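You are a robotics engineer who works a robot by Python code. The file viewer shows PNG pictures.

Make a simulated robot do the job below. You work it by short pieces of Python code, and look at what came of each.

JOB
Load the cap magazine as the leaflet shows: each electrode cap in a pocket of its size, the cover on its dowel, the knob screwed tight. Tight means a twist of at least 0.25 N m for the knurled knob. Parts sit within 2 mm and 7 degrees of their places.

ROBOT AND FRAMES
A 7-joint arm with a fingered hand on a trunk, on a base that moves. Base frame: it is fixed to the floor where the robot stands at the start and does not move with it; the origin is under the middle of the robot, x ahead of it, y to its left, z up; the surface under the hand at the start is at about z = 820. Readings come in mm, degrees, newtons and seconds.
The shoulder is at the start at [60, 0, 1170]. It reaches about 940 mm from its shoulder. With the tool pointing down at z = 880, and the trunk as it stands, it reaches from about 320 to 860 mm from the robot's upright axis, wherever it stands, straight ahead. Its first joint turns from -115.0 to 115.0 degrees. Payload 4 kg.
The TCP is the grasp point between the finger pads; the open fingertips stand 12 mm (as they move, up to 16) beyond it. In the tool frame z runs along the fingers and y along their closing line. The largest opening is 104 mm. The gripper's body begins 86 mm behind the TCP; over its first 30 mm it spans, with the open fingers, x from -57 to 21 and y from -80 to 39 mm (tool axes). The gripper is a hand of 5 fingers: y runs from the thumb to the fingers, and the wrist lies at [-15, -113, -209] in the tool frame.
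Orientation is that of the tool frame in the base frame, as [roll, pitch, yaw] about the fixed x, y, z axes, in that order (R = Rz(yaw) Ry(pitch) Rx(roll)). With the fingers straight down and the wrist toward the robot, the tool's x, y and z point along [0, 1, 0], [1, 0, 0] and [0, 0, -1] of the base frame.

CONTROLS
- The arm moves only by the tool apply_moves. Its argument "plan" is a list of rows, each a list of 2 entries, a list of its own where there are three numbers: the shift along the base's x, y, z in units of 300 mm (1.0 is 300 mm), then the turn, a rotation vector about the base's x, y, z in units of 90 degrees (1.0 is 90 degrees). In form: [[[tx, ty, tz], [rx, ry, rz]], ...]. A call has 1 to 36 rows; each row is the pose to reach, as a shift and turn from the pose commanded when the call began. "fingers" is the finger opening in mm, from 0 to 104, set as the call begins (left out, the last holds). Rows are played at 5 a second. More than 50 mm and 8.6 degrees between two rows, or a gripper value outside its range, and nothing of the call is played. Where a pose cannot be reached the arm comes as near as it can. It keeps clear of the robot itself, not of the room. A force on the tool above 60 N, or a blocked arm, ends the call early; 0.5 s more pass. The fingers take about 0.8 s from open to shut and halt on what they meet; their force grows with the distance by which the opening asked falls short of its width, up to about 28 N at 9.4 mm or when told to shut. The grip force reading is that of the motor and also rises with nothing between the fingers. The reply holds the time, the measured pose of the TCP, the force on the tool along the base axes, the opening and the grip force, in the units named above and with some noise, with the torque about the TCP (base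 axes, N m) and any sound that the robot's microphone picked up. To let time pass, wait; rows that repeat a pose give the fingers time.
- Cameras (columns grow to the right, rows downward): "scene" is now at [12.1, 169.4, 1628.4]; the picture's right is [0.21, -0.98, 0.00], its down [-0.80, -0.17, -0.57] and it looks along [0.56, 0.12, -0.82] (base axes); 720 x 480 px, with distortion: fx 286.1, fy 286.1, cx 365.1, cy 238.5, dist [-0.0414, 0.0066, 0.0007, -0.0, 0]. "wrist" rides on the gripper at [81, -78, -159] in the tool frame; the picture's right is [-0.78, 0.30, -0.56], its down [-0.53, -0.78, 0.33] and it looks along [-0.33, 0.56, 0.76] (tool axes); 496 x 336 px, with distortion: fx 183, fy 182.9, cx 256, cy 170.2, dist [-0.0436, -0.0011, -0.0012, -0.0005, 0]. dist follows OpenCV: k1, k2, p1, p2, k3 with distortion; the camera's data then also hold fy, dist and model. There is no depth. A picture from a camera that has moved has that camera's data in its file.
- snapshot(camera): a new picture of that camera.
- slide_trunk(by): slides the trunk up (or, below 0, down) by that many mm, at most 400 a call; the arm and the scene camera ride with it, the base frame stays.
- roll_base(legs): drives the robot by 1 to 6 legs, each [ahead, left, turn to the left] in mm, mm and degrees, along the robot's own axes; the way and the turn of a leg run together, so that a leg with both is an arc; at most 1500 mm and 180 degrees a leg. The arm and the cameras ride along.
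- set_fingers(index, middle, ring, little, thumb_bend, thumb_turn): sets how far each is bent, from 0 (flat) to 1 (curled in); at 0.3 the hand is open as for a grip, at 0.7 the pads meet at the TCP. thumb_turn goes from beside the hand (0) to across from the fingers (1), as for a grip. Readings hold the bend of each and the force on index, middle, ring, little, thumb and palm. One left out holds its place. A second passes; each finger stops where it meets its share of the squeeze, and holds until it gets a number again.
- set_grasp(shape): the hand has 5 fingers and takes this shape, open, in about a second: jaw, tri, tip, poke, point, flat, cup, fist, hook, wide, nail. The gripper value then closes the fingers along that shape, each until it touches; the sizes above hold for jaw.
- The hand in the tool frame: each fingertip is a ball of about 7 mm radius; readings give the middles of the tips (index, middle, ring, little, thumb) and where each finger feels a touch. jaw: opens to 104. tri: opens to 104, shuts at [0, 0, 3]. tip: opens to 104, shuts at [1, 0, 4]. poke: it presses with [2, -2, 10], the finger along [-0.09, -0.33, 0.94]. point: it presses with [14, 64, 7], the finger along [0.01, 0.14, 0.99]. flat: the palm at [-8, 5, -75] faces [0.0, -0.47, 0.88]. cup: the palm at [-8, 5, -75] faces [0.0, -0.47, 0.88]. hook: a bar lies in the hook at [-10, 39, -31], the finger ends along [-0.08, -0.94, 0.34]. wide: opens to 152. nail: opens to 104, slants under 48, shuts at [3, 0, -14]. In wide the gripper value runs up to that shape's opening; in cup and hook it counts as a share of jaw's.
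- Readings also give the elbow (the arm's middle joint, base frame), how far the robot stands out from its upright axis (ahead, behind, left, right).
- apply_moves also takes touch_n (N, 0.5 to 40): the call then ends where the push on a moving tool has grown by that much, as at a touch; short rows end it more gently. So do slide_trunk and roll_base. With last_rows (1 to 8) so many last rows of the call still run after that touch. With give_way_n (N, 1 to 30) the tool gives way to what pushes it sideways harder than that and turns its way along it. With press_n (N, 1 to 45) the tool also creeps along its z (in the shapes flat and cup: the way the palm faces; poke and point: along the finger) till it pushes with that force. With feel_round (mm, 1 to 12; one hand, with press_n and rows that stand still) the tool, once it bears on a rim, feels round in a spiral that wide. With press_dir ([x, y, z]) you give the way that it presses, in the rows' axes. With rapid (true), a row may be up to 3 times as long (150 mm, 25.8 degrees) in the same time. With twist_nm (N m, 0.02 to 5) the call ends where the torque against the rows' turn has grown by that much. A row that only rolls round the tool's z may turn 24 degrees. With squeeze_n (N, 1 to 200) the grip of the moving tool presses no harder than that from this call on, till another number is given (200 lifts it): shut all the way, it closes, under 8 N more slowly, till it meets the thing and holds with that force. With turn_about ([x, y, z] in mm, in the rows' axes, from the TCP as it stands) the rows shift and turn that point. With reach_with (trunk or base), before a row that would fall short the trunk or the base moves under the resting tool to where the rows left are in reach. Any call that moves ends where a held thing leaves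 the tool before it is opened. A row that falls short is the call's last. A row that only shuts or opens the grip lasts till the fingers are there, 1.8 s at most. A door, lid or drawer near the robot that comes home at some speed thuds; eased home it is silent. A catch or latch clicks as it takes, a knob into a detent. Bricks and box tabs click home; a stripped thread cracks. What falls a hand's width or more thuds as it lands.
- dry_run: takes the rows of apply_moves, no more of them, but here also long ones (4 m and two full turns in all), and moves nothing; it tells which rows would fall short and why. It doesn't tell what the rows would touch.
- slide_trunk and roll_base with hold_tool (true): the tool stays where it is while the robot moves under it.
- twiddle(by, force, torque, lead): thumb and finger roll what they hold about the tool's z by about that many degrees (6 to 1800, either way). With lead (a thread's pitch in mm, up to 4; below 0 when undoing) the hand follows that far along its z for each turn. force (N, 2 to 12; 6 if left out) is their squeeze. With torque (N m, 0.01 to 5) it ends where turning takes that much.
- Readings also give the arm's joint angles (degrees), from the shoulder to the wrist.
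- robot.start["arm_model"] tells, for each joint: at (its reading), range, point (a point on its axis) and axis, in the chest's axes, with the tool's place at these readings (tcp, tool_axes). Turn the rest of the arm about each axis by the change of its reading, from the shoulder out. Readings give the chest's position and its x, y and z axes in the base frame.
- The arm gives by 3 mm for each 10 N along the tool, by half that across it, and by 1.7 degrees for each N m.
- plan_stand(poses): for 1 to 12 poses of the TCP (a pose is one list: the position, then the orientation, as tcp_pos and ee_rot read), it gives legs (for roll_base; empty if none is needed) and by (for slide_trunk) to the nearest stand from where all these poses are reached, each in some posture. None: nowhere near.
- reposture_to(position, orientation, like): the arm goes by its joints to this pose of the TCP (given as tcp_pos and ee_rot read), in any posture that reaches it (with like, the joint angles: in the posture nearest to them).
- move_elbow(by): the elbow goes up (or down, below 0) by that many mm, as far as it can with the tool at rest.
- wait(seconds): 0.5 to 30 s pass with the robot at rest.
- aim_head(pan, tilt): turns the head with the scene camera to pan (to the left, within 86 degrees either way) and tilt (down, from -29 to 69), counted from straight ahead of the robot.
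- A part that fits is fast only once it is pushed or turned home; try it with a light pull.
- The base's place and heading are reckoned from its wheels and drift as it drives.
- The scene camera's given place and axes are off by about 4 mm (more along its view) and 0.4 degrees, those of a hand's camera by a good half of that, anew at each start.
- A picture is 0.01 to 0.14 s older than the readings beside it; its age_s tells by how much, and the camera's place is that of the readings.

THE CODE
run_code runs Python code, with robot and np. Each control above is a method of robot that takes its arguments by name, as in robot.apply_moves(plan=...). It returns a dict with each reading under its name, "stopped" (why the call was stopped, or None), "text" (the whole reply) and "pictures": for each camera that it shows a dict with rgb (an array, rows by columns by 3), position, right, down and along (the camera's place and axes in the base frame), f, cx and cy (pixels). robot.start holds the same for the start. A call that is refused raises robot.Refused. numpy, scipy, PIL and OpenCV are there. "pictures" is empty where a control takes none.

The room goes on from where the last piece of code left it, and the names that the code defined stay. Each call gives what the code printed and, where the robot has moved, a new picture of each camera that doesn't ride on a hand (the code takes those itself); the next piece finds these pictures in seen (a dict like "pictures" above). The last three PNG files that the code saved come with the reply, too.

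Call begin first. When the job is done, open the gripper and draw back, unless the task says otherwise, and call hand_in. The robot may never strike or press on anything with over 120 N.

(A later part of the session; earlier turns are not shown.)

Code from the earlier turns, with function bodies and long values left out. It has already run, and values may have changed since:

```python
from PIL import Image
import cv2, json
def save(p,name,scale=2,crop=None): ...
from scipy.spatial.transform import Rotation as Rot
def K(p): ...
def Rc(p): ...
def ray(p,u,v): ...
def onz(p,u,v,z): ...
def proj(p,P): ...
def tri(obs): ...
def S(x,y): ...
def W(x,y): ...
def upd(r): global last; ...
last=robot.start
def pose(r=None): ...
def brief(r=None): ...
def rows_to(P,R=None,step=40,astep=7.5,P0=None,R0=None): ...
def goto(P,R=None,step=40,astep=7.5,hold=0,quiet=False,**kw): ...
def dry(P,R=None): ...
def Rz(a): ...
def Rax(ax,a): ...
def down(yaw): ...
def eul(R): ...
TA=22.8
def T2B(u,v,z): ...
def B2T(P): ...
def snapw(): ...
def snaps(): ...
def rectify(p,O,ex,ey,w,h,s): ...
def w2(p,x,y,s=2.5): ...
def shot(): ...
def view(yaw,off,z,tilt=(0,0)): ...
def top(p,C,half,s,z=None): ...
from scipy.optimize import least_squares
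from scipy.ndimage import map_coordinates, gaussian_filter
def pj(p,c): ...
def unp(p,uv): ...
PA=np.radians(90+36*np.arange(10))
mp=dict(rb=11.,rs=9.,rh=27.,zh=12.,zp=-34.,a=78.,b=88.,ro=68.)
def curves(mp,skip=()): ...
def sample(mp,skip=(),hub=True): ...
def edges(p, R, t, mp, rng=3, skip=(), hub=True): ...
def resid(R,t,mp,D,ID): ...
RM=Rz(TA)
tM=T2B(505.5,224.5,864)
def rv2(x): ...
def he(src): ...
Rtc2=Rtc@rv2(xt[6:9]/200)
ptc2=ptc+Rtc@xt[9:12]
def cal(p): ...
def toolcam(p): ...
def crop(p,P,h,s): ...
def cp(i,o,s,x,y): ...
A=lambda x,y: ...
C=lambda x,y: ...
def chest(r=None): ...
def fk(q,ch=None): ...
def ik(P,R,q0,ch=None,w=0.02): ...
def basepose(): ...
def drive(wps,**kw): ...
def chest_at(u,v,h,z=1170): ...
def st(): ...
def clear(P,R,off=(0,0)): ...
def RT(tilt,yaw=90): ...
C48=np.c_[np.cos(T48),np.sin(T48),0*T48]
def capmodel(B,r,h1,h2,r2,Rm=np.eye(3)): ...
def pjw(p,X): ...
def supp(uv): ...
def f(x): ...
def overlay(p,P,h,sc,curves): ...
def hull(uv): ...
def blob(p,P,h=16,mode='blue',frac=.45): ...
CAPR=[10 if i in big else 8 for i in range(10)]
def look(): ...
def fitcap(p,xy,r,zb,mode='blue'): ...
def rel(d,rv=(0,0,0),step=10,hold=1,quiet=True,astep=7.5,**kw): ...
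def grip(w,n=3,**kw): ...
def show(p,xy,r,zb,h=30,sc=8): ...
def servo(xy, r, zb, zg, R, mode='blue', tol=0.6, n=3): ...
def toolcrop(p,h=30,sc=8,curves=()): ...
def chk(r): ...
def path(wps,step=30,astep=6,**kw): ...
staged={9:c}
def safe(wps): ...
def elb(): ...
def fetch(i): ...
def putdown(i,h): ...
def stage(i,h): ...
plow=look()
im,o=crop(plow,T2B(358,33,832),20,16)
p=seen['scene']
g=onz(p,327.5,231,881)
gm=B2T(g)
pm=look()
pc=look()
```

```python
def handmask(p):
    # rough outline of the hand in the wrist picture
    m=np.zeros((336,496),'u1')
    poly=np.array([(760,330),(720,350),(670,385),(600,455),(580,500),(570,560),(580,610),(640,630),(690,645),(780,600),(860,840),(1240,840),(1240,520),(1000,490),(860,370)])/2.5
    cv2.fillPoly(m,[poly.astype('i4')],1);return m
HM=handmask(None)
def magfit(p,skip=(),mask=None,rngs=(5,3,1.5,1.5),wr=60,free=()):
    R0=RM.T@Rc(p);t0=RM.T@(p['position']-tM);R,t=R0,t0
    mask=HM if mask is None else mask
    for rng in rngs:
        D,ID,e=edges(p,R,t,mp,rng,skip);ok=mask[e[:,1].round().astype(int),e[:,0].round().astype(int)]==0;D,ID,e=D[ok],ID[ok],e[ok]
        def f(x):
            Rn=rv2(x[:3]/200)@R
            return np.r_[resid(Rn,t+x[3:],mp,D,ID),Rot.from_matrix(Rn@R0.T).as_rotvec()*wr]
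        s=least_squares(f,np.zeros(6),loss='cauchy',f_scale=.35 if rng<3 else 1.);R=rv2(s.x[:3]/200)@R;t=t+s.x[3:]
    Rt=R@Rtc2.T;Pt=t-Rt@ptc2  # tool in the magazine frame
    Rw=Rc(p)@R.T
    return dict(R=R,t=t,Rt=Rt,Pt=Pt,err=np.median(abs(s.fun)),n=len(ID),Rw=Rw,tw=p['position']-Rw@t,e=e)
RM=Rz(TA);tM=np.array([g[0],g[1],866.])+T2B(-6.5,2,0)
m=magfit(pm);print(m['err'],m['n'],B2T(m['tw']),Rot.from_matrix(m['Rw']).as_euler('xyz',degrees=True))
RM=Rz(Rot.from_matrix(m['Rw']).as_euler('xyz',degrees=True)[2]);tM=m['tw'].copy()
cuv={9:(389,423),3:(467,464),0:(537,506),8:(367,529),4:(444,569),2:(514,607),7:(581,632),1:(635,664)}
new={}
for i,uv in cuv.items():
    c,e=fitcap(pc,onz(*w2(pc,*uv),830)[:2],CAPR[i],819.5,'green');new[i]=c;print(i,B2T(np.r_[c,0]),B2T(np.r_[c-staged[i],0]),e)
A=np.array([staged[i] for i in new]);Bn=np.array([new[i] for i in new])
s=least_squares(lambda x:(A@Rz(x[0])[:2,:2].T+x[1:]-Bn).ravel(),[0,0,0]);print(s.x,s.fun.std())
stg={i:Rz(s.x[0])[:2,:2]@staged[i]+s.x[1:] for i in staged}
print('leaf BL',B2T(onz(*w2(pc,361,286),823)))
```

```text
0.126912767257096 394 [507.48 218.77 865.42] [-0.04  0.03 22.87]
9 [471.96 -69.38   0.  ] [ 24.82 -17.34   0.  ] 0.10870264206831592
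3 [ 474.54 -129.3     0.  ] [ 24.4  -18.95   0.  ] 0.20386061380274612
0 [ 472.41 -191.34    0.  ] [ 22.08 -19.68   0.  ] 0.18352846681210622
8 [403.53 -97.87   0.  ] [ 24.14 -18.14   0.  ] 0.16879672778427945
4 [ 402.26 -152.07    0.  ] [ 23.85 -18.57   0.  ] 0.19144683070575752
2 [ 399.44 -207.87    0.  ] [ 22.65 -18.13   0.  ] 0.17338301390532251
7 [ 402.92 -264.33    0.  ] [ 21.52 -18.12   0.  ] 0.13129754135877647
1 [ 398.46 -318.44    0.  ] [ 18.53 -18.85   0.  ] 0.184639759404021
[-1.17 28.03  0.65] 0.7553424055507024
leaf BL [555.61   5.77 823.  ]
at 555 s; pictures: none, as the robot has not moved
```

```python
ZT=820.0
GP=np.array([0.0,-0.5,3.5])
def inhand(p,r,zb,tiltfree=False):
    q=toolcam(p);img=p['rgb'].astype(float);g=img[...,0]-img[...,2]*1.0
    x=np.array([0.3,-.5,0.,0.])
    def mod(x):
        Rm=Rax([0,1,0],x[3]) if x[3] else np.eye(3)
        X=capmodel(np.zeros(3),r,16,21,3)*[1,1,-1]+[0,0,zb-3.5]
        return pjw(q,X@Rm.T+[x[0],x[1],3.5])
    A=np.radians(np.arange(0,360,10));Dd=np.c_[np.cos(A),np.sin(A)]
    th=pjw(q,np.array([[0,-(r+6),3.],[0,-(r+9),-2.]]))
    for rng in(3,1.5,1.5):
        H=hull(mod(x));H=np.vstack([H,H[:1]]);L=np.r_[0,np.cumsum(np.linalg.norm(np.diff(H,axis=0),axis=1))];s=np.linspace(0,L[-1],60,endpoint=False)
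        U=np.c_[np.interp(s,L,H[:,0]),np.interp(s,L,H[:,1])];T=np.roll(U,-1,0)-np.roll(U,1,0);N=np.c_[T[:,1],-T[:,0]];N/=np.linalg.norm(N,axis=1)[:,None];N*=np.sign(((U-U.mean(0))*N).sum(1))[:,None]
        ss=np.arange(-rng-.7,rng+.71,.1);Q=U[:,None]+ss[None,:,None]*N[:,None];pr=map_coordinates(g,[Q[...,1],Q[...,0]],order=3)
        d=pr[:,:-14]-pr[:,14:];k=d.argmax(1);E=U+ss[7:-7][k][:,None]*N
        ok=(k>0)&(k<d.shape[1]-1)&(np.linalg.norm(U[:,None]-th,axis=2).min(1)>9.5)
        def f(y):
            y=np.r_[y[:3],y[3] if tiltfree else 0]
            return np.r_[(E[ok]*N[ok]).sum(1)-(mod(y)@N[ok].T).max(0)-y[2],y[2]*.5,y[3]*.02]
        sol=least_squares(f,x,loss='cauchy',f_scale=.25);x=sol.x
        if not tiltfree: x[3]=0
    return x,np.median(abs(sol.fun)),hull(mod(x))
def pick(i,yaw):
    R=down(TA+yaw);r=CAPR[i];xy=stg[i];op=2*r+15
    P=pose()[0]
    path([(np.r_[P[:2],max(P[2],950)],pose()[1]),(np.r_[xy,930],R)],step=35,fingers=op)
    path([(np.r_[xy,858]-R@GP,R)],step=15);st()
    p1,c,d=servo(xy,r,ZT-.5,856,R,mode='green',tol=1.2,n=2)
    rr=rel([d[0],d[1],d[2]-21.5],step=6,touch_n=3);chk(rr)
    for k in range(3):
        p2=look();c2,e=fitcap(p2,c,r,ZT-.5,'green');g=p2['Pt']+p2['Rt']@GP;d=np.r_[c2-g[:2],ZT+14.5-g[2]];dt=R.T@d;print('  at grip',dt,round(e,2))
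        if abs(dt[0])<.8 and abs(dt[1])<1.3 and abs(dt[2])<.9 or k==2: break
        assert np.linalg.norm(d)<5;rel(d*.7)
    rr=grip(0,n=4,squeeze_n=6);print('  grip',rr['grip_width'],rr.get('touch'))
    p3=look();zb=(p2['Pt'][2]+p3['Pt'][2])/2-ZT
    chk(rel([0,0,35],step=6));p4=look();assert last['finger forces'][0]>1.5
    x,e,H=inhand(p4,r,zb);print('  zb',round(zb,2),'inhand',x,round(e,2),'tilt',inhand(p4,r,zb,True)[:2],'before',p2['Rt'].T@(np.r_[c2,ZT-.5]-p2['Pt']))
    return dict(i=i,r=r,zb=zb,x=x,ims=[toolcrop(p2,25,8),toolcrop(p4,25,8,[(H,(255,255,0))])])
h=pick(9,0);Image.fromarray(np.hstack(h['ims'])).save('w.png')
```

```text
TCP(t) [473.13 -67.96 860.4 ] q [28.2, 42.4, 24.6, 92.6, -37.4, 13.6, 19.8] elbow [  91.16 -110.35 1293.7 ] chestz 1038.6
  servo [-1.54 -0.75 -1.4 ] fit 0.13 cap moved [-0.92  1.74] rv [ 0.43 -0.06  0.  ]
  servo [ 0.39 -0.16 -0.51] fit 0.09 cap moved [-1.13  1.71] rv [ 0.43 -0.11  0.01]
  at grip [ 0.82 -0.48 -0.45] 0.15
  at grip [-0.34  0.03  0.29] 0.15
  grip 15.5 [[-0.4, 8.3, 4.2], None, None, None, [0.6, -11.2, 3.6]]
  zb 18.19 inhand [-0.3  -1.67 -0.27  0.  ] 0.13 tilt (array([-0.06, -1.78, -0.2 , -1.97]), np.float64(0.10217899320987167)) before [-0.25 -0.41 18.79]
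at 568 s; pictures: scene, w.png
```

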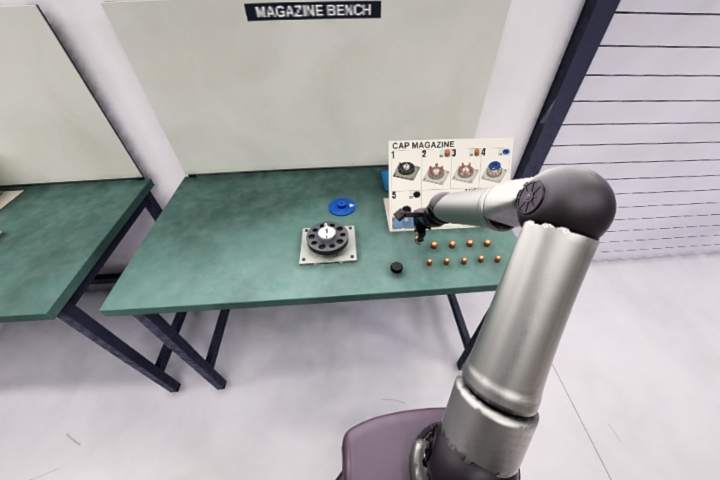

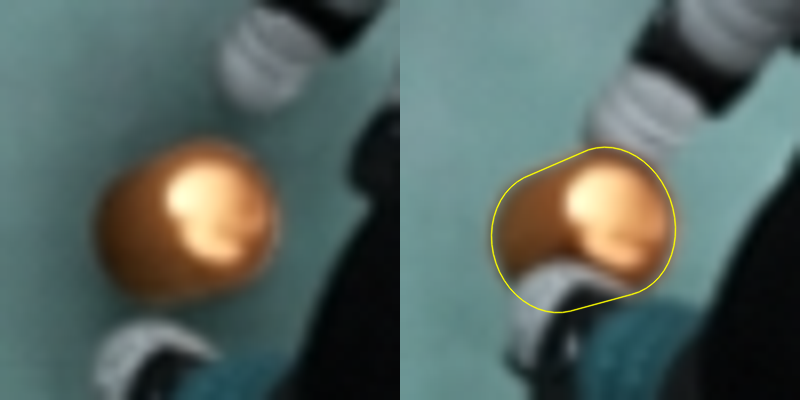

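```python
PK=np.c_[50*np.cos(PA),50*np.sin(PA),np.zeros(10)]
filled=[]
def circ(c,r): return np.array(c,float)+C48*r
def capmask(p,extra=True):
    img=p['rgb'].astype(float);cop=((img[...,0]-img[...,2])>18).astype('u1')
    return np.maximum(HM,cv2.dilate(cop,np.ones((7,7),'u1')))
def measure(h,k):
    p=look();m=magfit(p,skip=tuple(filled),mask=capmask(p),rngs=(3,1.5,1.5))
    x,e,H=inhand(p,h['r'],h['zb'])
    B=m['Pt']+m['Rt']@np.array([x[0],x[1],h['zb']]);d=PK[k]-B
    cur=[(H,(255,255,0))]+[(pj(p,(circ(PK[j],mp['rb' if j%2==0 else 'rs'])-m['t'])@m['R']),(0,255,255)) for j in range(10)]
    print('  off',d,'inhand',x[:3],round(e,2),'fit',round(m['err'],2),m['n'],'mag',B2T(m['tw']),'tilt',np.degrees(m['Rt'][:2,2]))
    return d,toolcrop(p,40,7,cur),m,p
def over(h,k,yaw):
    R=down(TA+yaw);P=tM+RM@PK[k]-R@np.array([h['x'][0],h['x'][1],h['zb']])
    P0,R0=pose()
    path([(np.r_[P0[:2],950],R0),(np.r_[P[:2],950],R)],step=25)
    path([(P+[0,0,20],R)],step=15)
    chk(goto(P+[0,0,6],R,step=4,hold=1,touch_n=3,quiet=True));st()
over(h,0,0)
d,im,m,p=measure(h,0);Image.fromarray(im).save('w.png');save(p,'w1.png',2.5)
```

```text
TCP(t) [507.57 269.68 889.7 ] q [-16.0, 49.4, 16.4, 70.7, -49.9, 35.0, 59.6] elbow [ 135.77   76.79 1266.2 ] chestz 1039.4
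  off [ 0.2  -1.05 -5.21] inhand [-0.31 -1.7  -0.22] 0.11 fit 0.15 149 mag [507.11 218.58 866.29] tilt [0.4  0.48]
at 576 s; pictures: scene, w.png, w1.png
```

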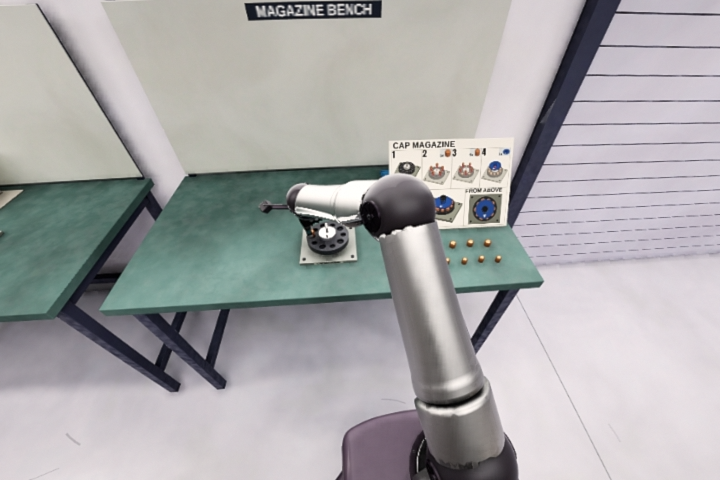

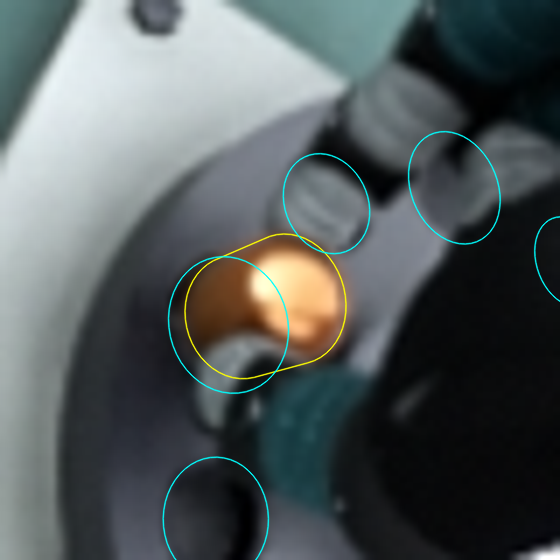

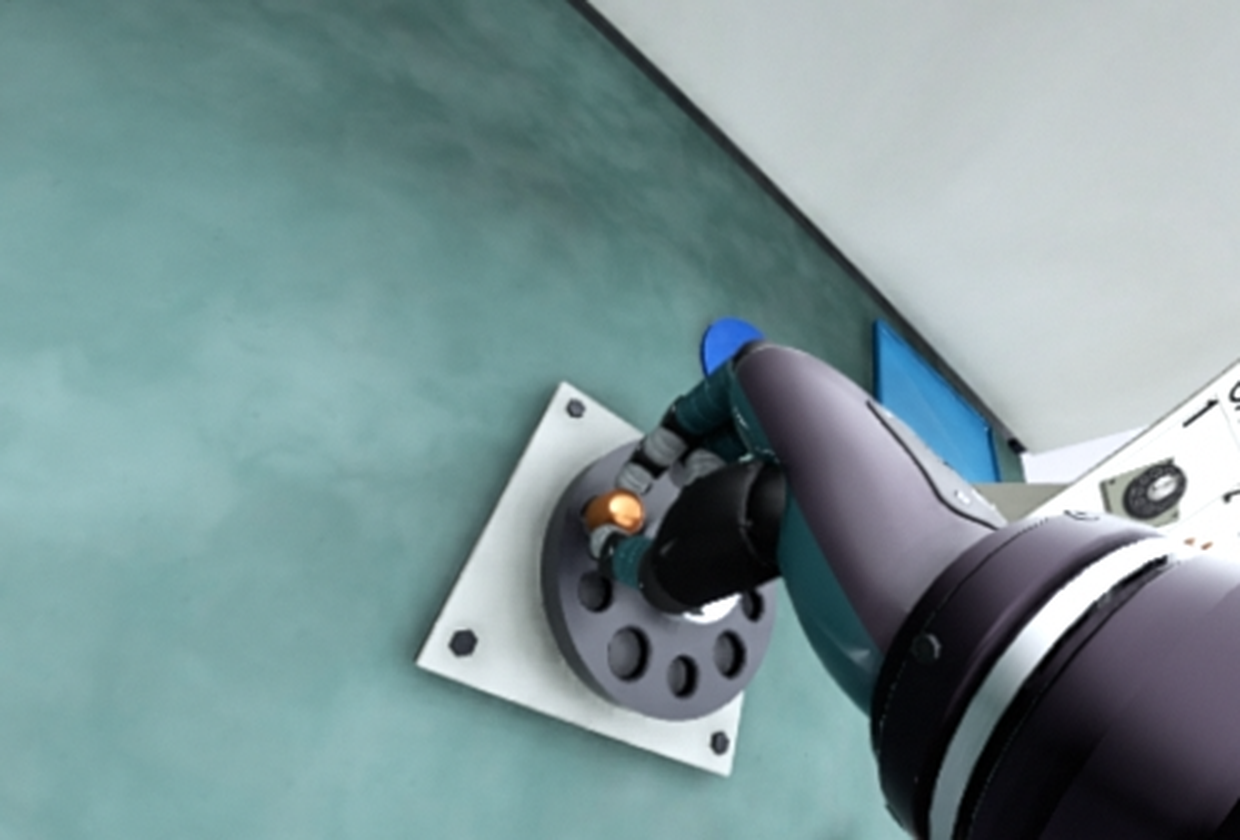

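```python
def align(h,k,d,zt=2.5,tol=.5,n=4):
    for j in range(n):
        if np.linalg.norm(d[:2])<tol and abs(-d[2]-zt)<1.5: break
        rel(RM@np.r_[d[:2]*.8,d[2]+zt],step=2,hold=2);d,im,m,p=measure(h,k)
    return d
d=align(h,0,d)
r=rel([0,0,d[2]-4.0],step=.7,touch_n=2.5,hold=1);print(r.get('touch'),r['finger forces'])
d,im,m,p=measure(h,0);brief();Image.fromarray(im).save('w.png')
```

```text
off [-0.62 -1.   -3.02] inhand [-0.31 -1.79 -0.2 ] 0.12 fit 0.13 152 mag [507.15 217.93 866.06] tilt [0.34 0.46]
  off [ 0.77 -0.15 -2.  ] inhand [-0.26 -1.93 -0.17] 0.14 fit 0.17 145 mag [508.35 219.02 866.  ] tilt [0.42 0.49]
  off [-0.48 -0.04 -2.8 ] inhand [-0.26 -1.77 -0.17] 0.12 fit 0.13 151 mag [507.56 218.45 865.9 ] tilt [0.25 0.55]
[[-0.4, 8.1, 3.7], None, None, None, [0.7, -10.7, 2.5]] [5.8, 0.0, 0.0, 0.1, 5.7, 0.0]
  off [0.01 1.11 3.97] inhand [-0.47 -1.49 -0.37] 0.17 fit 0.14 148 mag [507.47 218.3  866.87] tilt [0.38 0.44]
t 583.1 stop None pos [365.7, 443.3, 881.4] rot [179.8, -0.4, 112.7] F [-1.0, 0.4, 0.0] T [0.01, -0.03, -0.01] w 15.5 gf 6.0 ff [5.8, 0.0, 0.0, 0.0, 5.8, 0.0]
at 583 s; pictures: scene, w.png
```

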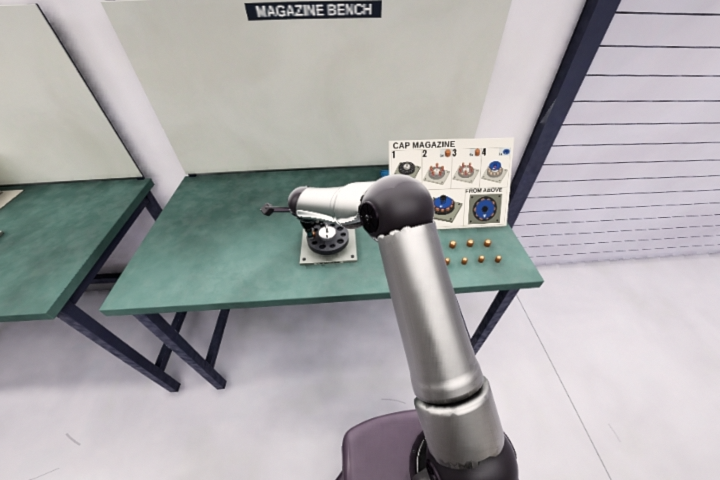

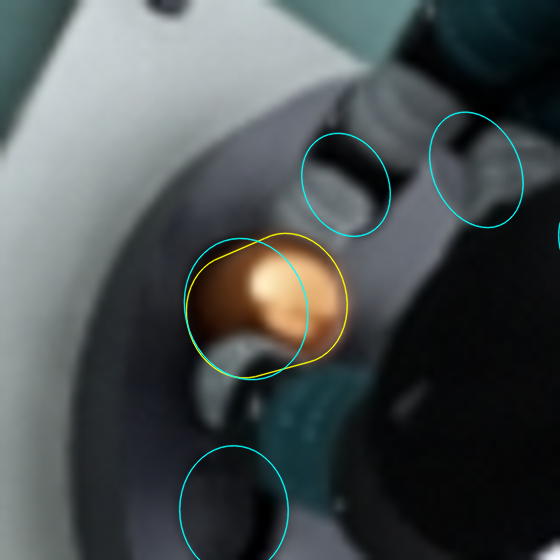

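```python
r=grip(24,n=4);brief();print([k for k in r if k not in last or 'sound' in k]);p=look();im1=toolcrop(p,40,7)
chk(rel([0,0,30],step=6));p=look();im2=toolcrop(p,40,7)
filled.append(0)
path([(pose()[0]+[0,0,35],pose()[1]),(tM+T2B(0,-40,90),down(TA))],step=20)
p=look();m=magfit(p,skip=tuple(filled),mask=capmask(p));print(m['err'],B2T(m['tw']))
def magcam(p,m):
    q=dict(p);q['position']=m['t'];q['right'],q['down'],q['along']=m['R'].T;return q
q=magcam(p,m);im3=overlay(q,PK[0],20,14,[(hull(pjw(q,capmodel(PK[0]+[0,0,-8],10,16,21,3))),(255,255,0))])
Image.fromarray(np.hstack([im1,im2,im3])).save('w.png');save(p,'w1.png',2.5)
```

```text
t 585.1 stop None pos [365.7, 443.3, 881.6] rot [179.8, -0.4, 112.7] F [0.5, 0.0, -0.4] T [0.0, 0.0, -0.03] w 24.1 gf 0.0 ff [0.0, 0.0, 0.1, 0.0, 0.0, 0.1]
[]
0.14987557279634522 [507.12 218.24 865.22]
at 590 s; pictures: scene, w.png, w1.png
```

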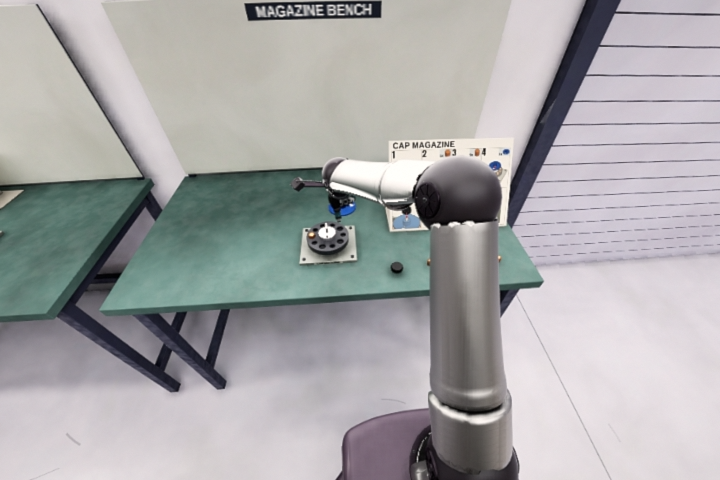

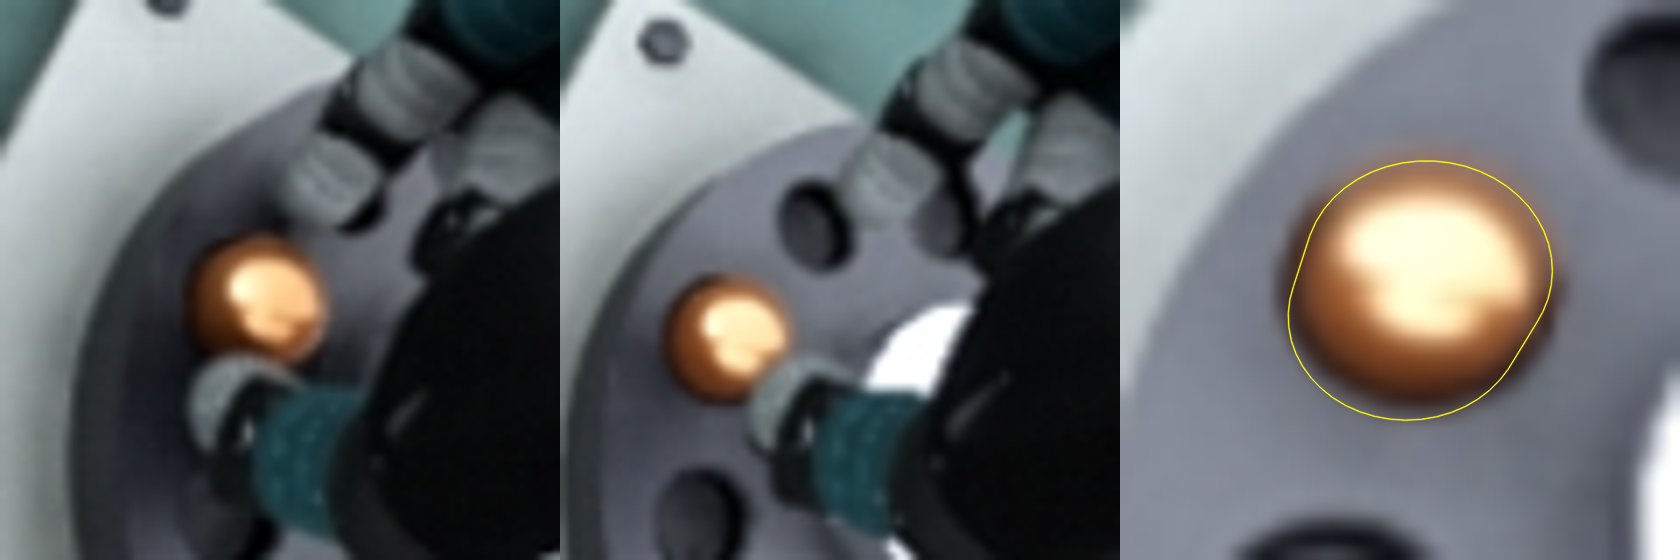

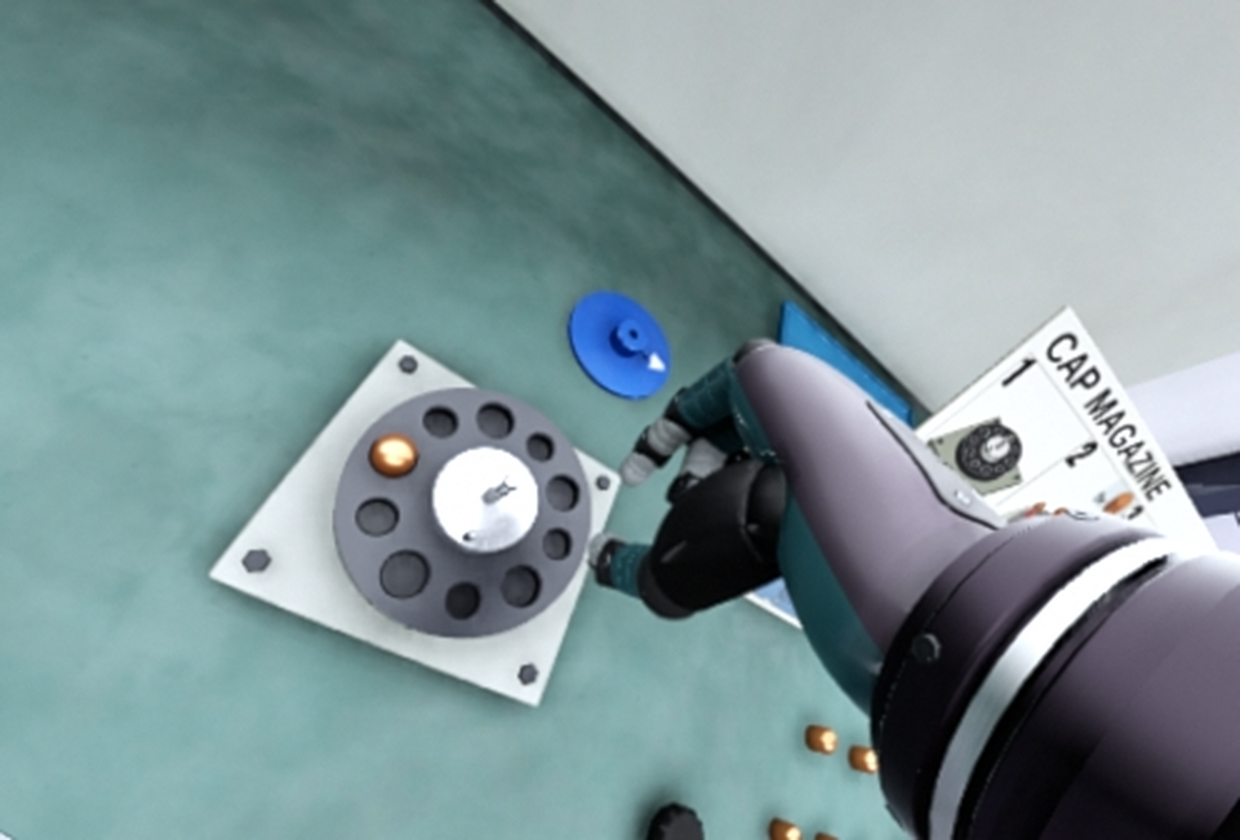

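```python
def insert(h,k,depth=4.0):
    d,im,m,p=measure(h,k);assert np.linalg.norm(d[:2])<5 and m['err']<.35
    for att in range(3):
        d=align(h,k,d)
        r=rel([0,0,d[2]-depth],step=.7,touch_n=2.5,hold=1)
        d,im,m,p=measure(h,k)
        if not r['stopped'] and d[2]<depth-1.2:
            r=rel([0,0,d[2]-depth],step=.7,touch_n=2.5,hold=1);d,im,m,p=measure(h,k)
        if d[2]>2.3 and np.linalg.norm(d[:2])<1.9: return im
        print('  not in',r['stopped'],r.get('touch'))
        if r['stopped'] and any(t is not None for t in r['touch'][1:4]): break
        rel([0,0,d[2]+3],step=2);d,im,m,p=measure(h,k)
    Image.fromarray(im).save('fail.png');raise RuntimeError('not inserted')
def release(h,k,op=None):
    r=grip(op or 2*h['r']+4,n=4);print('  open',r['grip_width'],r['finger forces'],r['contact_force']);p=look();im1=toolcrop(p,40,7)
    chk(rel([0,0,30],step=4));p=look();im2=toolcrop(p,40,7);filled.append(k)
    return [im1,im2]
def load(i,k,yaw,pyaw=0):
    h=pick(i,pyaw);over(h,k,yaw);im=insert(h,k);return cv2.resize(np.hstack([im]+release(h,k)),None,fx=.7,fy=.7,interpolation=cv2.INTER_AREA)
ims=[]
for a in[(3,8,-45),(0,6,10)]:
    ims.append(load(*a));Image.fromarray(np.vstack(ims)).save('w.png')
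```

```text
TCP(t) [ 475.09 -130.39  863.3 ] q [40.4, 46.5, 33.5, 88.3, -35.7, 17.8, 8.5] elbow [  80.79 -161.09 1279.6 ] chestz 1038.3
  servo [-1.51  1.76 -3.52] fit 0.11 cap moved [-0.27  1.15] rv [ 0.   -0.53 -0.04]
  servo [ 0.63 -0.57 -0.41] fit 0.13 cap moved [0.16 0.84] rv [ 0.08 -0.52 -0.02]
  at grip [-0.55 -0.13 -0.65] 0.09
  grip 14.0 [[1.0, 7.4, 4.8], None, None, None, [0.0, -12.0, 3.4]]
  zb 17.35 inhand [ 0.35 -2.74 -0.33  0.  ] 0.08 tilt (array([ 0.45, -2.77, -0.29, -1.02]), np.float64(0.07421277396213916)) before [-0.58 -0.51 17.85]
TCP(t) [556.63 230.29 888.8 ] q [-24.2, 63.9, 6.0, 41.6, -44.0, 67.9, 87.0] elbow [ 167.55  134.59 1190.  ] chestz 1039.9
  off [-0.35  0.61 -5.48] inhand [ 0.36 -2.64 -0.26] 0.14 fit 0.29 170 mag [507.04 217.63 865.49] tilt [0.36 0.3 ]
  off [-0.43  0.69 -2.41] inhand [ 0.18 -2.39 -0.36] 0.13 fit 0.28 167 mag [507.5  218.94 866.06] tilt [0.35 0.24]
  off [-0.35  0.27 -2.53] inhand [ 0.4  -2.8  -0.32] 0.19 fit 0.27 167 mag [507.51 218.92 865.95] tilt [0.38 0.21]
  off [ 0.18 -0.14  2.73] inhand [-0.44 -3.09 -0.33] 0.2 fit 0.3 166 mag [507.36 218.89 866.41] tilt [0.48 0.2 ]
  off [0.24 0.55 2.95] inhand [-0.8 -2.5 -0.7] 0.2 fit 0.29 165 mag [507.11 218.99 865.35] tilt [0.58 0.26]
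  open 20.8 [0.6, 0.0, 0.1, 0.0, 0.1, 0.0] [-0.2, 0.6, 1.0]
TCP(t) [ 473.28 -191.47  861.6 ] q [50.0, 51.2, 40.0, 84.2, -34.9, 20.8, -1.4] elbow [  62.6  -206.17 1256.9 ] chestz 1036.6
  servo [-0.94  1.37 -2.55] fit 0.13 cap moved [-0.59 -0.84] rv [-0.25  0.11 -0.25]
  servo [-1.12  1.06  0.2 ] fit 0.13 cap moved [-0.12 -0.04] rv [-0.18 -0.02  0.2 ]
  at grip [0.53 0.91 0.56] 0.14
  grip 16.4 [[-0.3, 11.5, 4.0], None, None, None, [-0.4, -8.0, 3.2]]
  zb 18.51 inhand [ 0.94  1.13 -0.35  0.  ] 0.15 tilt (array([ 1.2 ,  0.99, -0.28, -2.41]), np.float64(0.06051621703167598)) before [ 0.47  0.39 19.06]
TCP(t) [536.08 178.29 889.2 ] q [1.9, 50.0, 26.9, 72.8, -45.9, 28.6, 34.8] elbow [ 152.25   -5.53 1261.4 ] chestz 1038.0
  off [-0.76  0.29 -5.43] inhand [ 0.75  1.13 -0.31] 0.11 fit 0.13 279 mag [507.11 218.97 865.63] tilt [0.03 0.23]
  off [-0.42  0.33 -2.48] inhand [ 0.81  1.09 -0.27] 0.15 fit 0.12 276 mag [507.75 218.6  866.39] tilt [0.02 0.18]
  off [ 0.56 -0.66 -2.34] inhand [ 0.75  1.1  -0.26] 0.16 fit 0.15 273 mag [508.26 218.36 866.18] tilt [0.01 0.19]
  off [-0.3  -1.19 -2.3 ] inhand [ 1.4   1.23 -0.29] 0.1 fit 0.14 276 mag [507.24 217.77 866.06] tilt [0.04 0.17]
  off [-0.55  0.51 -2.19] inhand [ 0.71  1.5  -0.39] 0.15 fit 0.15 275 mag [507.63 218.23 866.41] tilt [0.03 0.17]
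  off [-0.64  0.62  3.73] inhand [ 0.74  1.75 -0.62] 0.13 fit 0.12 272 mag [508.12 218.84 865.93] tilt [0.01 0.18]
  open 23.0 [0.0, 0.0, 0.0, 0.0, 0.0, 0.0] [-0.7, -0.6, 0.7]
at 663 s; pictures: scene, w.png
```

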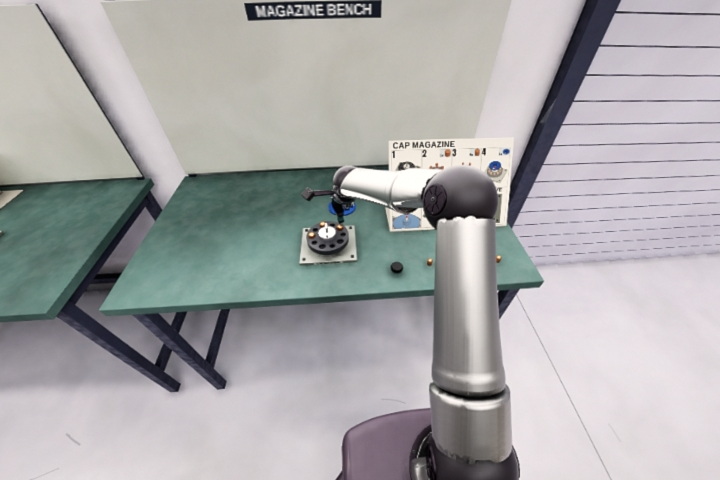

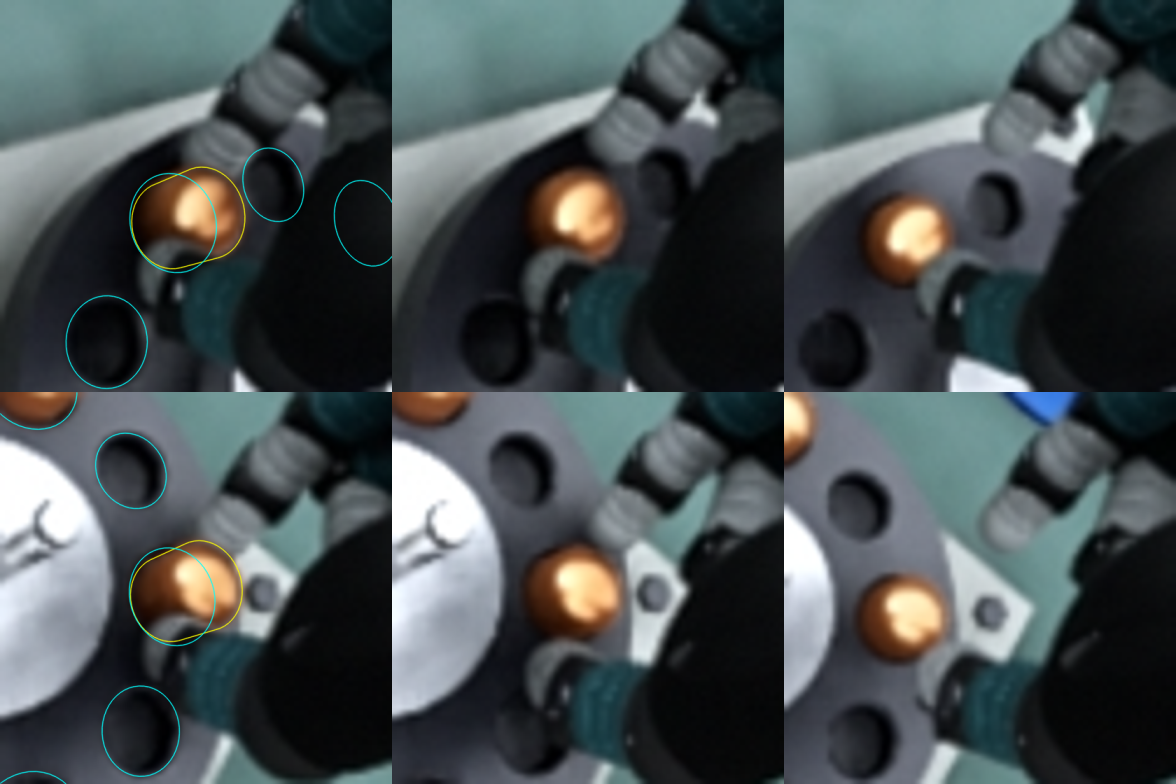

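```python
def load(i,k,yaw,pyaw=0):
    h=pick(i,pyaw);over(h,k,yaw);im=insert(h,k)
    op=2*h['r']+max(4,2*abs(h['x'][1]+.6)+2.5)
    return cv2.resize(np.hstack([im]+release(h,k,op)),None,fx=.7,fy=.7,interpolation=cv2.INTER_AREA)
ims=[]
for a in[(5,4,-10,-10),(6,2,50,-10)]:
    ims.append(load(*a));Image.fromarray(np.vstack(ims)).save('w.png')
path([(pose()[0]+[0,0,35],pose()[1]),(tM+T2B(0,-60,85),down(TA))],step=20)
p=look();save(p,'w1.png',2.5)
```

```text
TCP(t) [ 475.7  -249.97  862.1 ] q [49.5, 51.5, 34.5, 79.8, -34.7, 21.2, 5.0] elbow [  63.65 -205.74 1255.1 ] chestz 1037.7
  servo [-1.8  -0.36 -2.2 ] fit 0.1 cap moved [-1.32  0.14] rv [-0.26  0.09 -0.12]
  servo [-0.02  0.21 -0.38] fit 0.14 cap moved [-1.2  -0.06] rv [-0.31  0.07 -0.03]
  at grip [-0.27 -0.56  0.21] 0.15
  grip 13.8 [[0.5, 8.7, 3.9], None, None, None, [-0.1, -9.7, 3.0]]
  zb 18.18 inhand [-0.05 -0.35 -0.36  0.  ] 0.12 tilt (array([ 0.1 , -0.46, -0.32, -1.54]), np.float64(0.07585549461217767)) before [-0.33 -1.08 18.7 ]
TCP(t) [477.1  177.59 890.9 ] q [-10.5, 41.2, 14.1, 85.2, -55.6, 32.4, 72.0] elbow [ 109.45   48.26 1300.7 ] chestz 1037.9
  off [ 0.69 -0.34 -5.59] inhand [ 0.18 -0.24 -0.48] 0.17 fit 0.17 229 mag [506.65 217.33 866.36] tilt [-0.13  0.17]
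  off [-0.29 -0.22 -1.64] inhand [ 0.09 -0.24 -0.44] 0.15 fit 0.18 228 mag [508.13 218.41 865.92] tilt [-0.09  0.21]
  off [-1.08  0.22  3.54] inhand [-0.66  1.22 -1.01] 0.16 fit 0.17 218 mag [507.36 218.12 865.12] tilt [-0.05  0.11]
  open 22.2 [0.0, 0.0, 0.1, 0.0, 0.0, 0.0] [0.4, 0.0, -0.2]
TCP(t) [ 469.22 -311.58  859.5 ] q [56.2, 56.5, 39.5, 73.0, -33.1, 26.2, -4.7] elbow [  48.57 -240.84 1226.5 ] chestz 1037.1
  servo [0.28 2.22 0.39] fit 0.08 cap moved [-0.38  0.06] rv [-0.16 -0.23 -0.03]
  servo [-0.59 -0.53 -0.81] fit 0.15 cap moved [-0.41 -0.57] rv [-0.16 -0.17 -0.05]
  at grip [ 0.84  0.94 -0.15] 0.14
  at grip [0.09 0.41 0.51] 0.11
  grip 13.6 [[0.8, 9.8, 4.2], None, None, None, [0.2, -9.6, 3.1]]
  zb 18.46 inhand [ 0.28 -0.57 -0.31  0.  ] 0.09 tilt (array([ 0.22, -0.63, -0.33,  0.18]), np.float64(0.09827958481485316)) before [ 0.04 -0.05 19.01]
TCP(t) [458.73 234.78 890.1 ] q [18.6, 56.4, 55.9, 80.6, -40.4, 31.5, -11.7] elbow [ 160.92  -88.14 1229.2 ] chestz 1037.5
  off [ 1.31 -0.09 -4.03] inhand [ 0.47 -0.67 -0.04] 0.07 fit 0.13 96 mag [507.24 217.27 866.27] tilt [-0.05  0.02]
  off [ 0.57  0.3  -3.09] inhand [ 0.41 -0.64 -0.11] 0.11 fit 0.13 97 mag [507.82 218.15 866.17] tilt [0.1  0.12]
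  off [ 0.44  0.32 -3.1 ] inhand [ 0.35 -0.53 -0.11] 0.1 fit 0.14 97 mag [507.83 218.25 866.22] tilt [0.09 0.15]
  off [-0.39  0.15 -1.94] inhand [ 0.14 -0.83 -0.1 ] 0.12 fit 0.13 96 mag [507.24 218.14 866.74] tilt [0.17 0.06]
  off [-1.18 -0.09  3.83] inhand [-0.23 -0.46 -0.5 ] 0.12 fit 0.13 97 mag [507.46 218.98 866.59] tilt [0.05 0.22]
  open 22.9 [0.1, 0.1, 0.0, 0.0, 0.0, 0.0] [-0.1, 0.2, 0.4]
at 737 s; pictures: scene, w.png, w1.png
```

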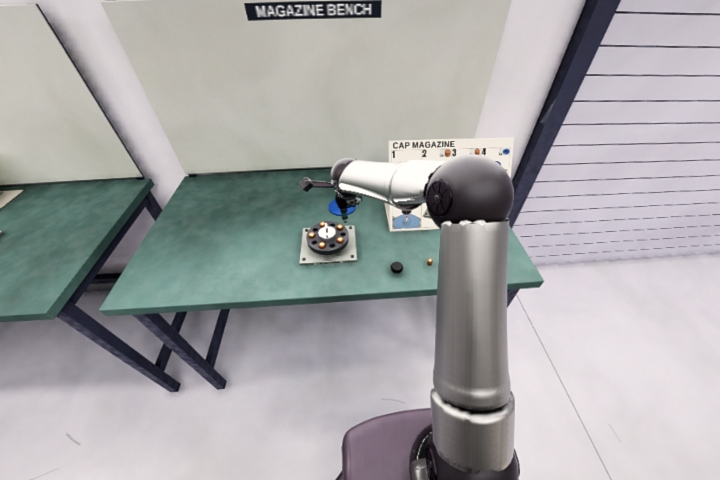

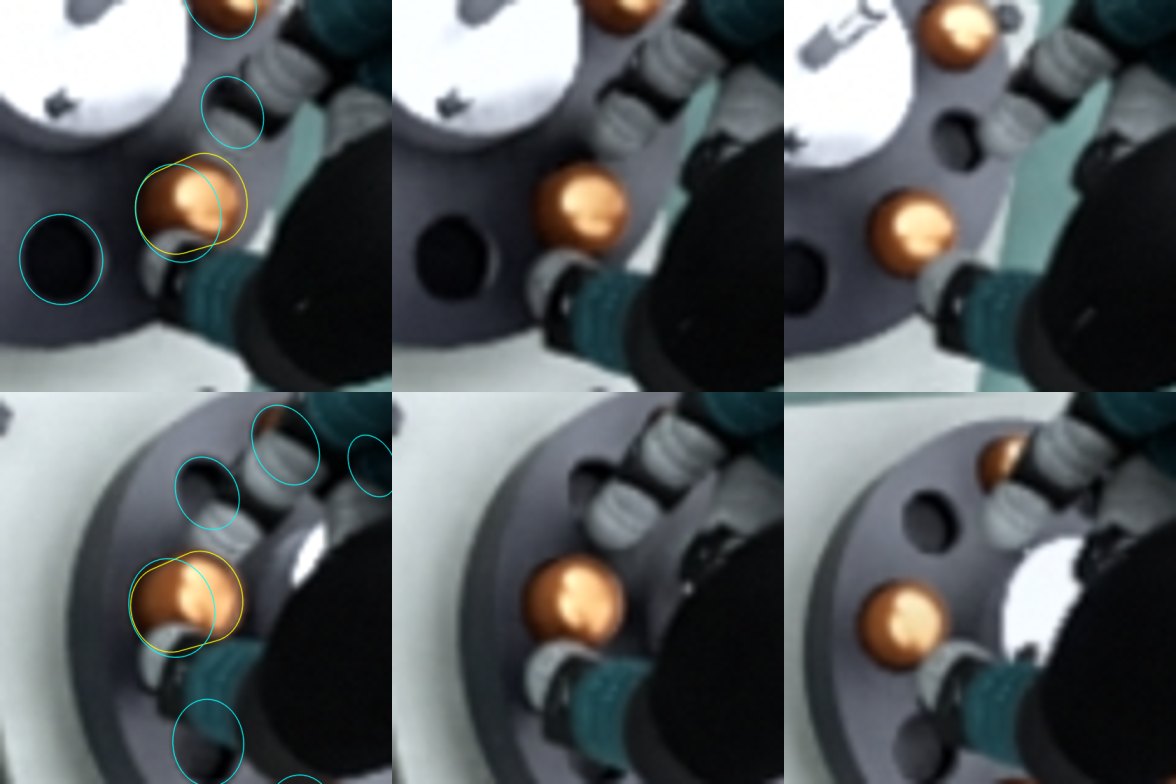

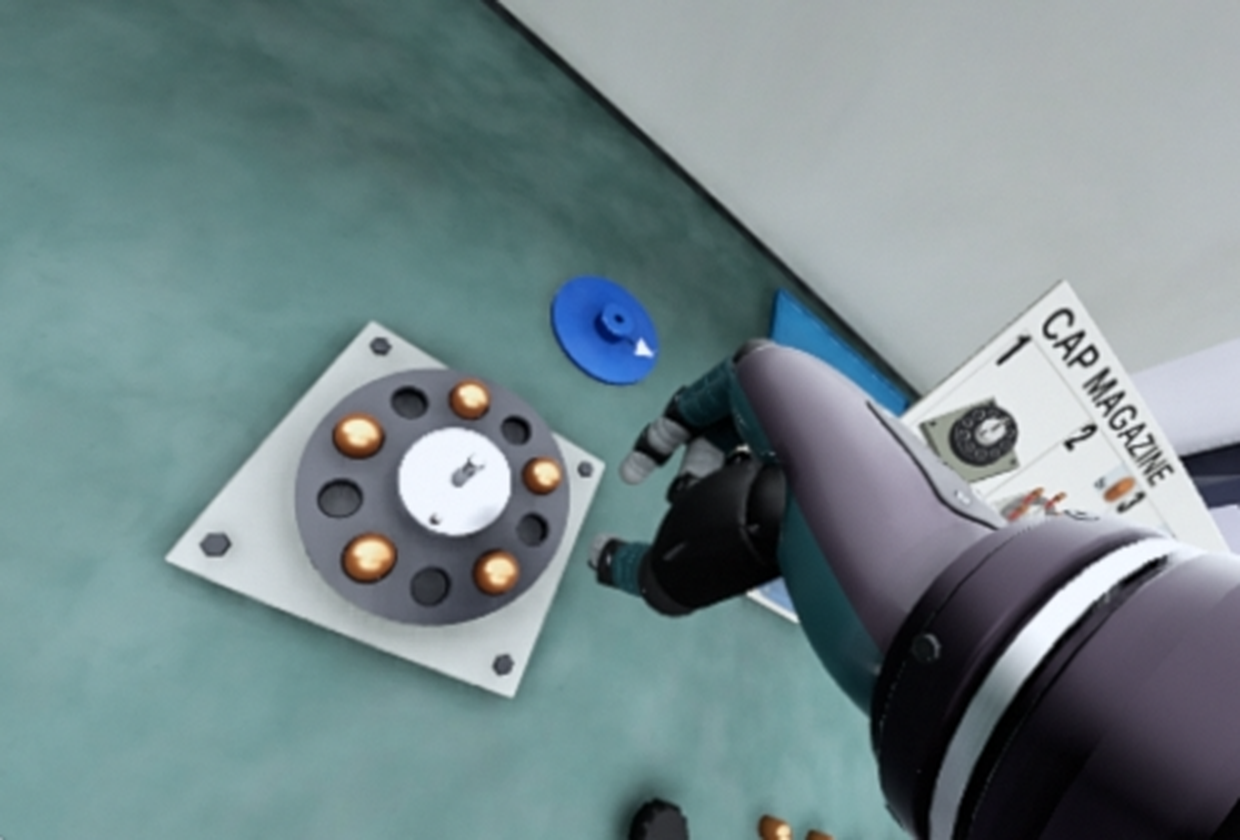

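```python
h=pick(8,10);over(h,3,-24);im=insert(h,3,3.7);Image.fromarray(im).save('w.png');print(last['touch'],last['contact_force'])
```

```text
TCP(t) [403.91 -96.89 861.1 ] q [50.5, 41.3, 41.9, 103.9, -34.2, 11.8, -2.1] elbow [  31.47 -175.18 1300.5 ] chestz 1038.4
  servo [ 0.18 -0.16 -1.43] fit 0.16 cap moved [-0.16 -0.29] rv [ 0.09  0.12 -0.4 ]
  servo [ 0.17 -0.15 -1.43] fit 0.13 cap moved [-0.13 -0.3 ] rv [ 0.09  0.13 -0.4 ]
  at grip [-0.63 -0.86 -0.76] 0.11
  grip 10.2 [[0.5, 6.9, 3.8], None, None, None, [-0.9, -7.9, 3.2]]
  zb 17.24 inhand [-0.21 -0.87 -0.28  0.  ] 0.1 tilt (array([-0.28, -0.86, -0.3 ,  0.54]), np.float64(0.08317039006552901)) before [-0.59 -1.38 17.74]
TCP(t) [461.77 203.56 889.1 ] q [-18.0, 42.4, 11.9, 82.8, -56.2, 43.7, 88.3] elbow [ 107.38   74.29 1298.3 ] chestz 1039.1
  off [ 0.02 -1.15 -5.64] inhand [-0.61 -0.58 -0.32] 0.19 fit 0.19 160 mag [507.88 217.75 866.13] tilt [-0.11  0.49]
  off [-0.49 -0.64 -2.83] inhand [-0.33 -0.57 -0.23] 0.18 fit 0.18 159 mag [507.42 218.53 866.65] tilt [-0.17  0.52]
  off [ 0.5  -0.17 -2.04] inhand [-0.17 -0.64 -0.18] 0.19 fit 0.21 160 mag [507.56 218.42 866.15] tilt [-0.22  0.52]
  off [-0.52  0.25 -3.01] inhand [-0.38 -0.36 -0.28] 0.18 fit 0.2 160 mag [508.3  218.39 866.04] tilt [-0.18  0.46]
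  off [ 0.96 -0.1  -2.47] inhand [-0.24 -0.55 -0.2 ] 0.11 fit 0.19 161 mag [507.39 218.22 866.3 ] tilt [-0.14  0.39]
  off [0.35 0.87 2.65] inhand [-0.54 -0.12 -0.3 ] 0.27 fit 0.19 157 mag [507.14 217.95 865.57] tilt [-0.1   0.39]
[[1.5, 8.2, 5.2], None, None, None, [-0.7, -8.6, 3.1]] [0.7, 0.9, -0.5]
at 771 s; pictures: scene, w.png
```

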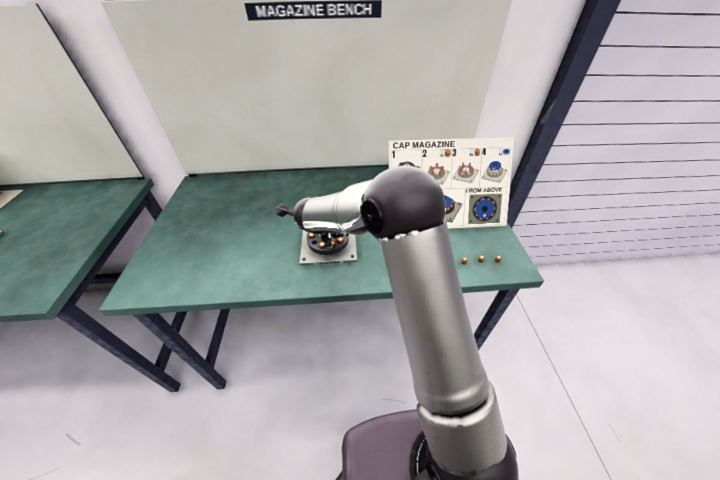

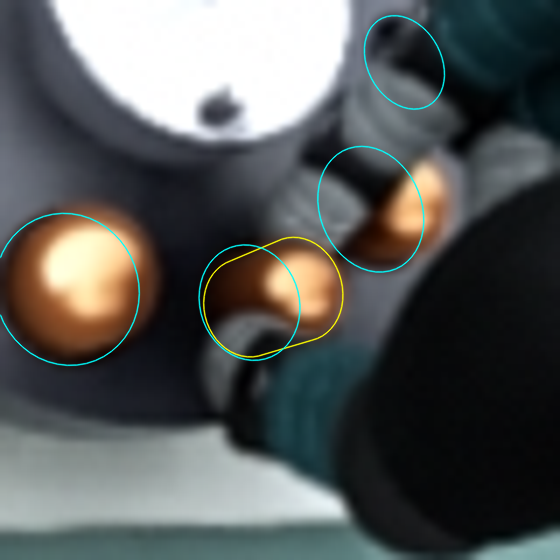

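```python
rel([0,0,-1],step=.5,touch_n=2.5);d,im,m,p=measure(h,3);print(last['touch'],last['contact_force'])
Image.fromarray(np.hstack([im]+release(h,3,20))).save('w.png')
```

```text
off [0.18 1.27 2.92] inhand [-0.86 -0.02 -0.43] 0.22 fit 0.19 157 mag [507.02 217.98 865.71] tilt [-0.1   0.48]
[[0.9, 8.9, 6.9], None, None, None, [-1.1, -7.5, 2.5]] [0.5, -0.1, 2.1]
  open 21.6 [2.5, 0.0, 0.0, 0.1, 0.1, 0.0] [0.8, -0.1, 3.4]
at 778 s; pictures: scene, w.png
```

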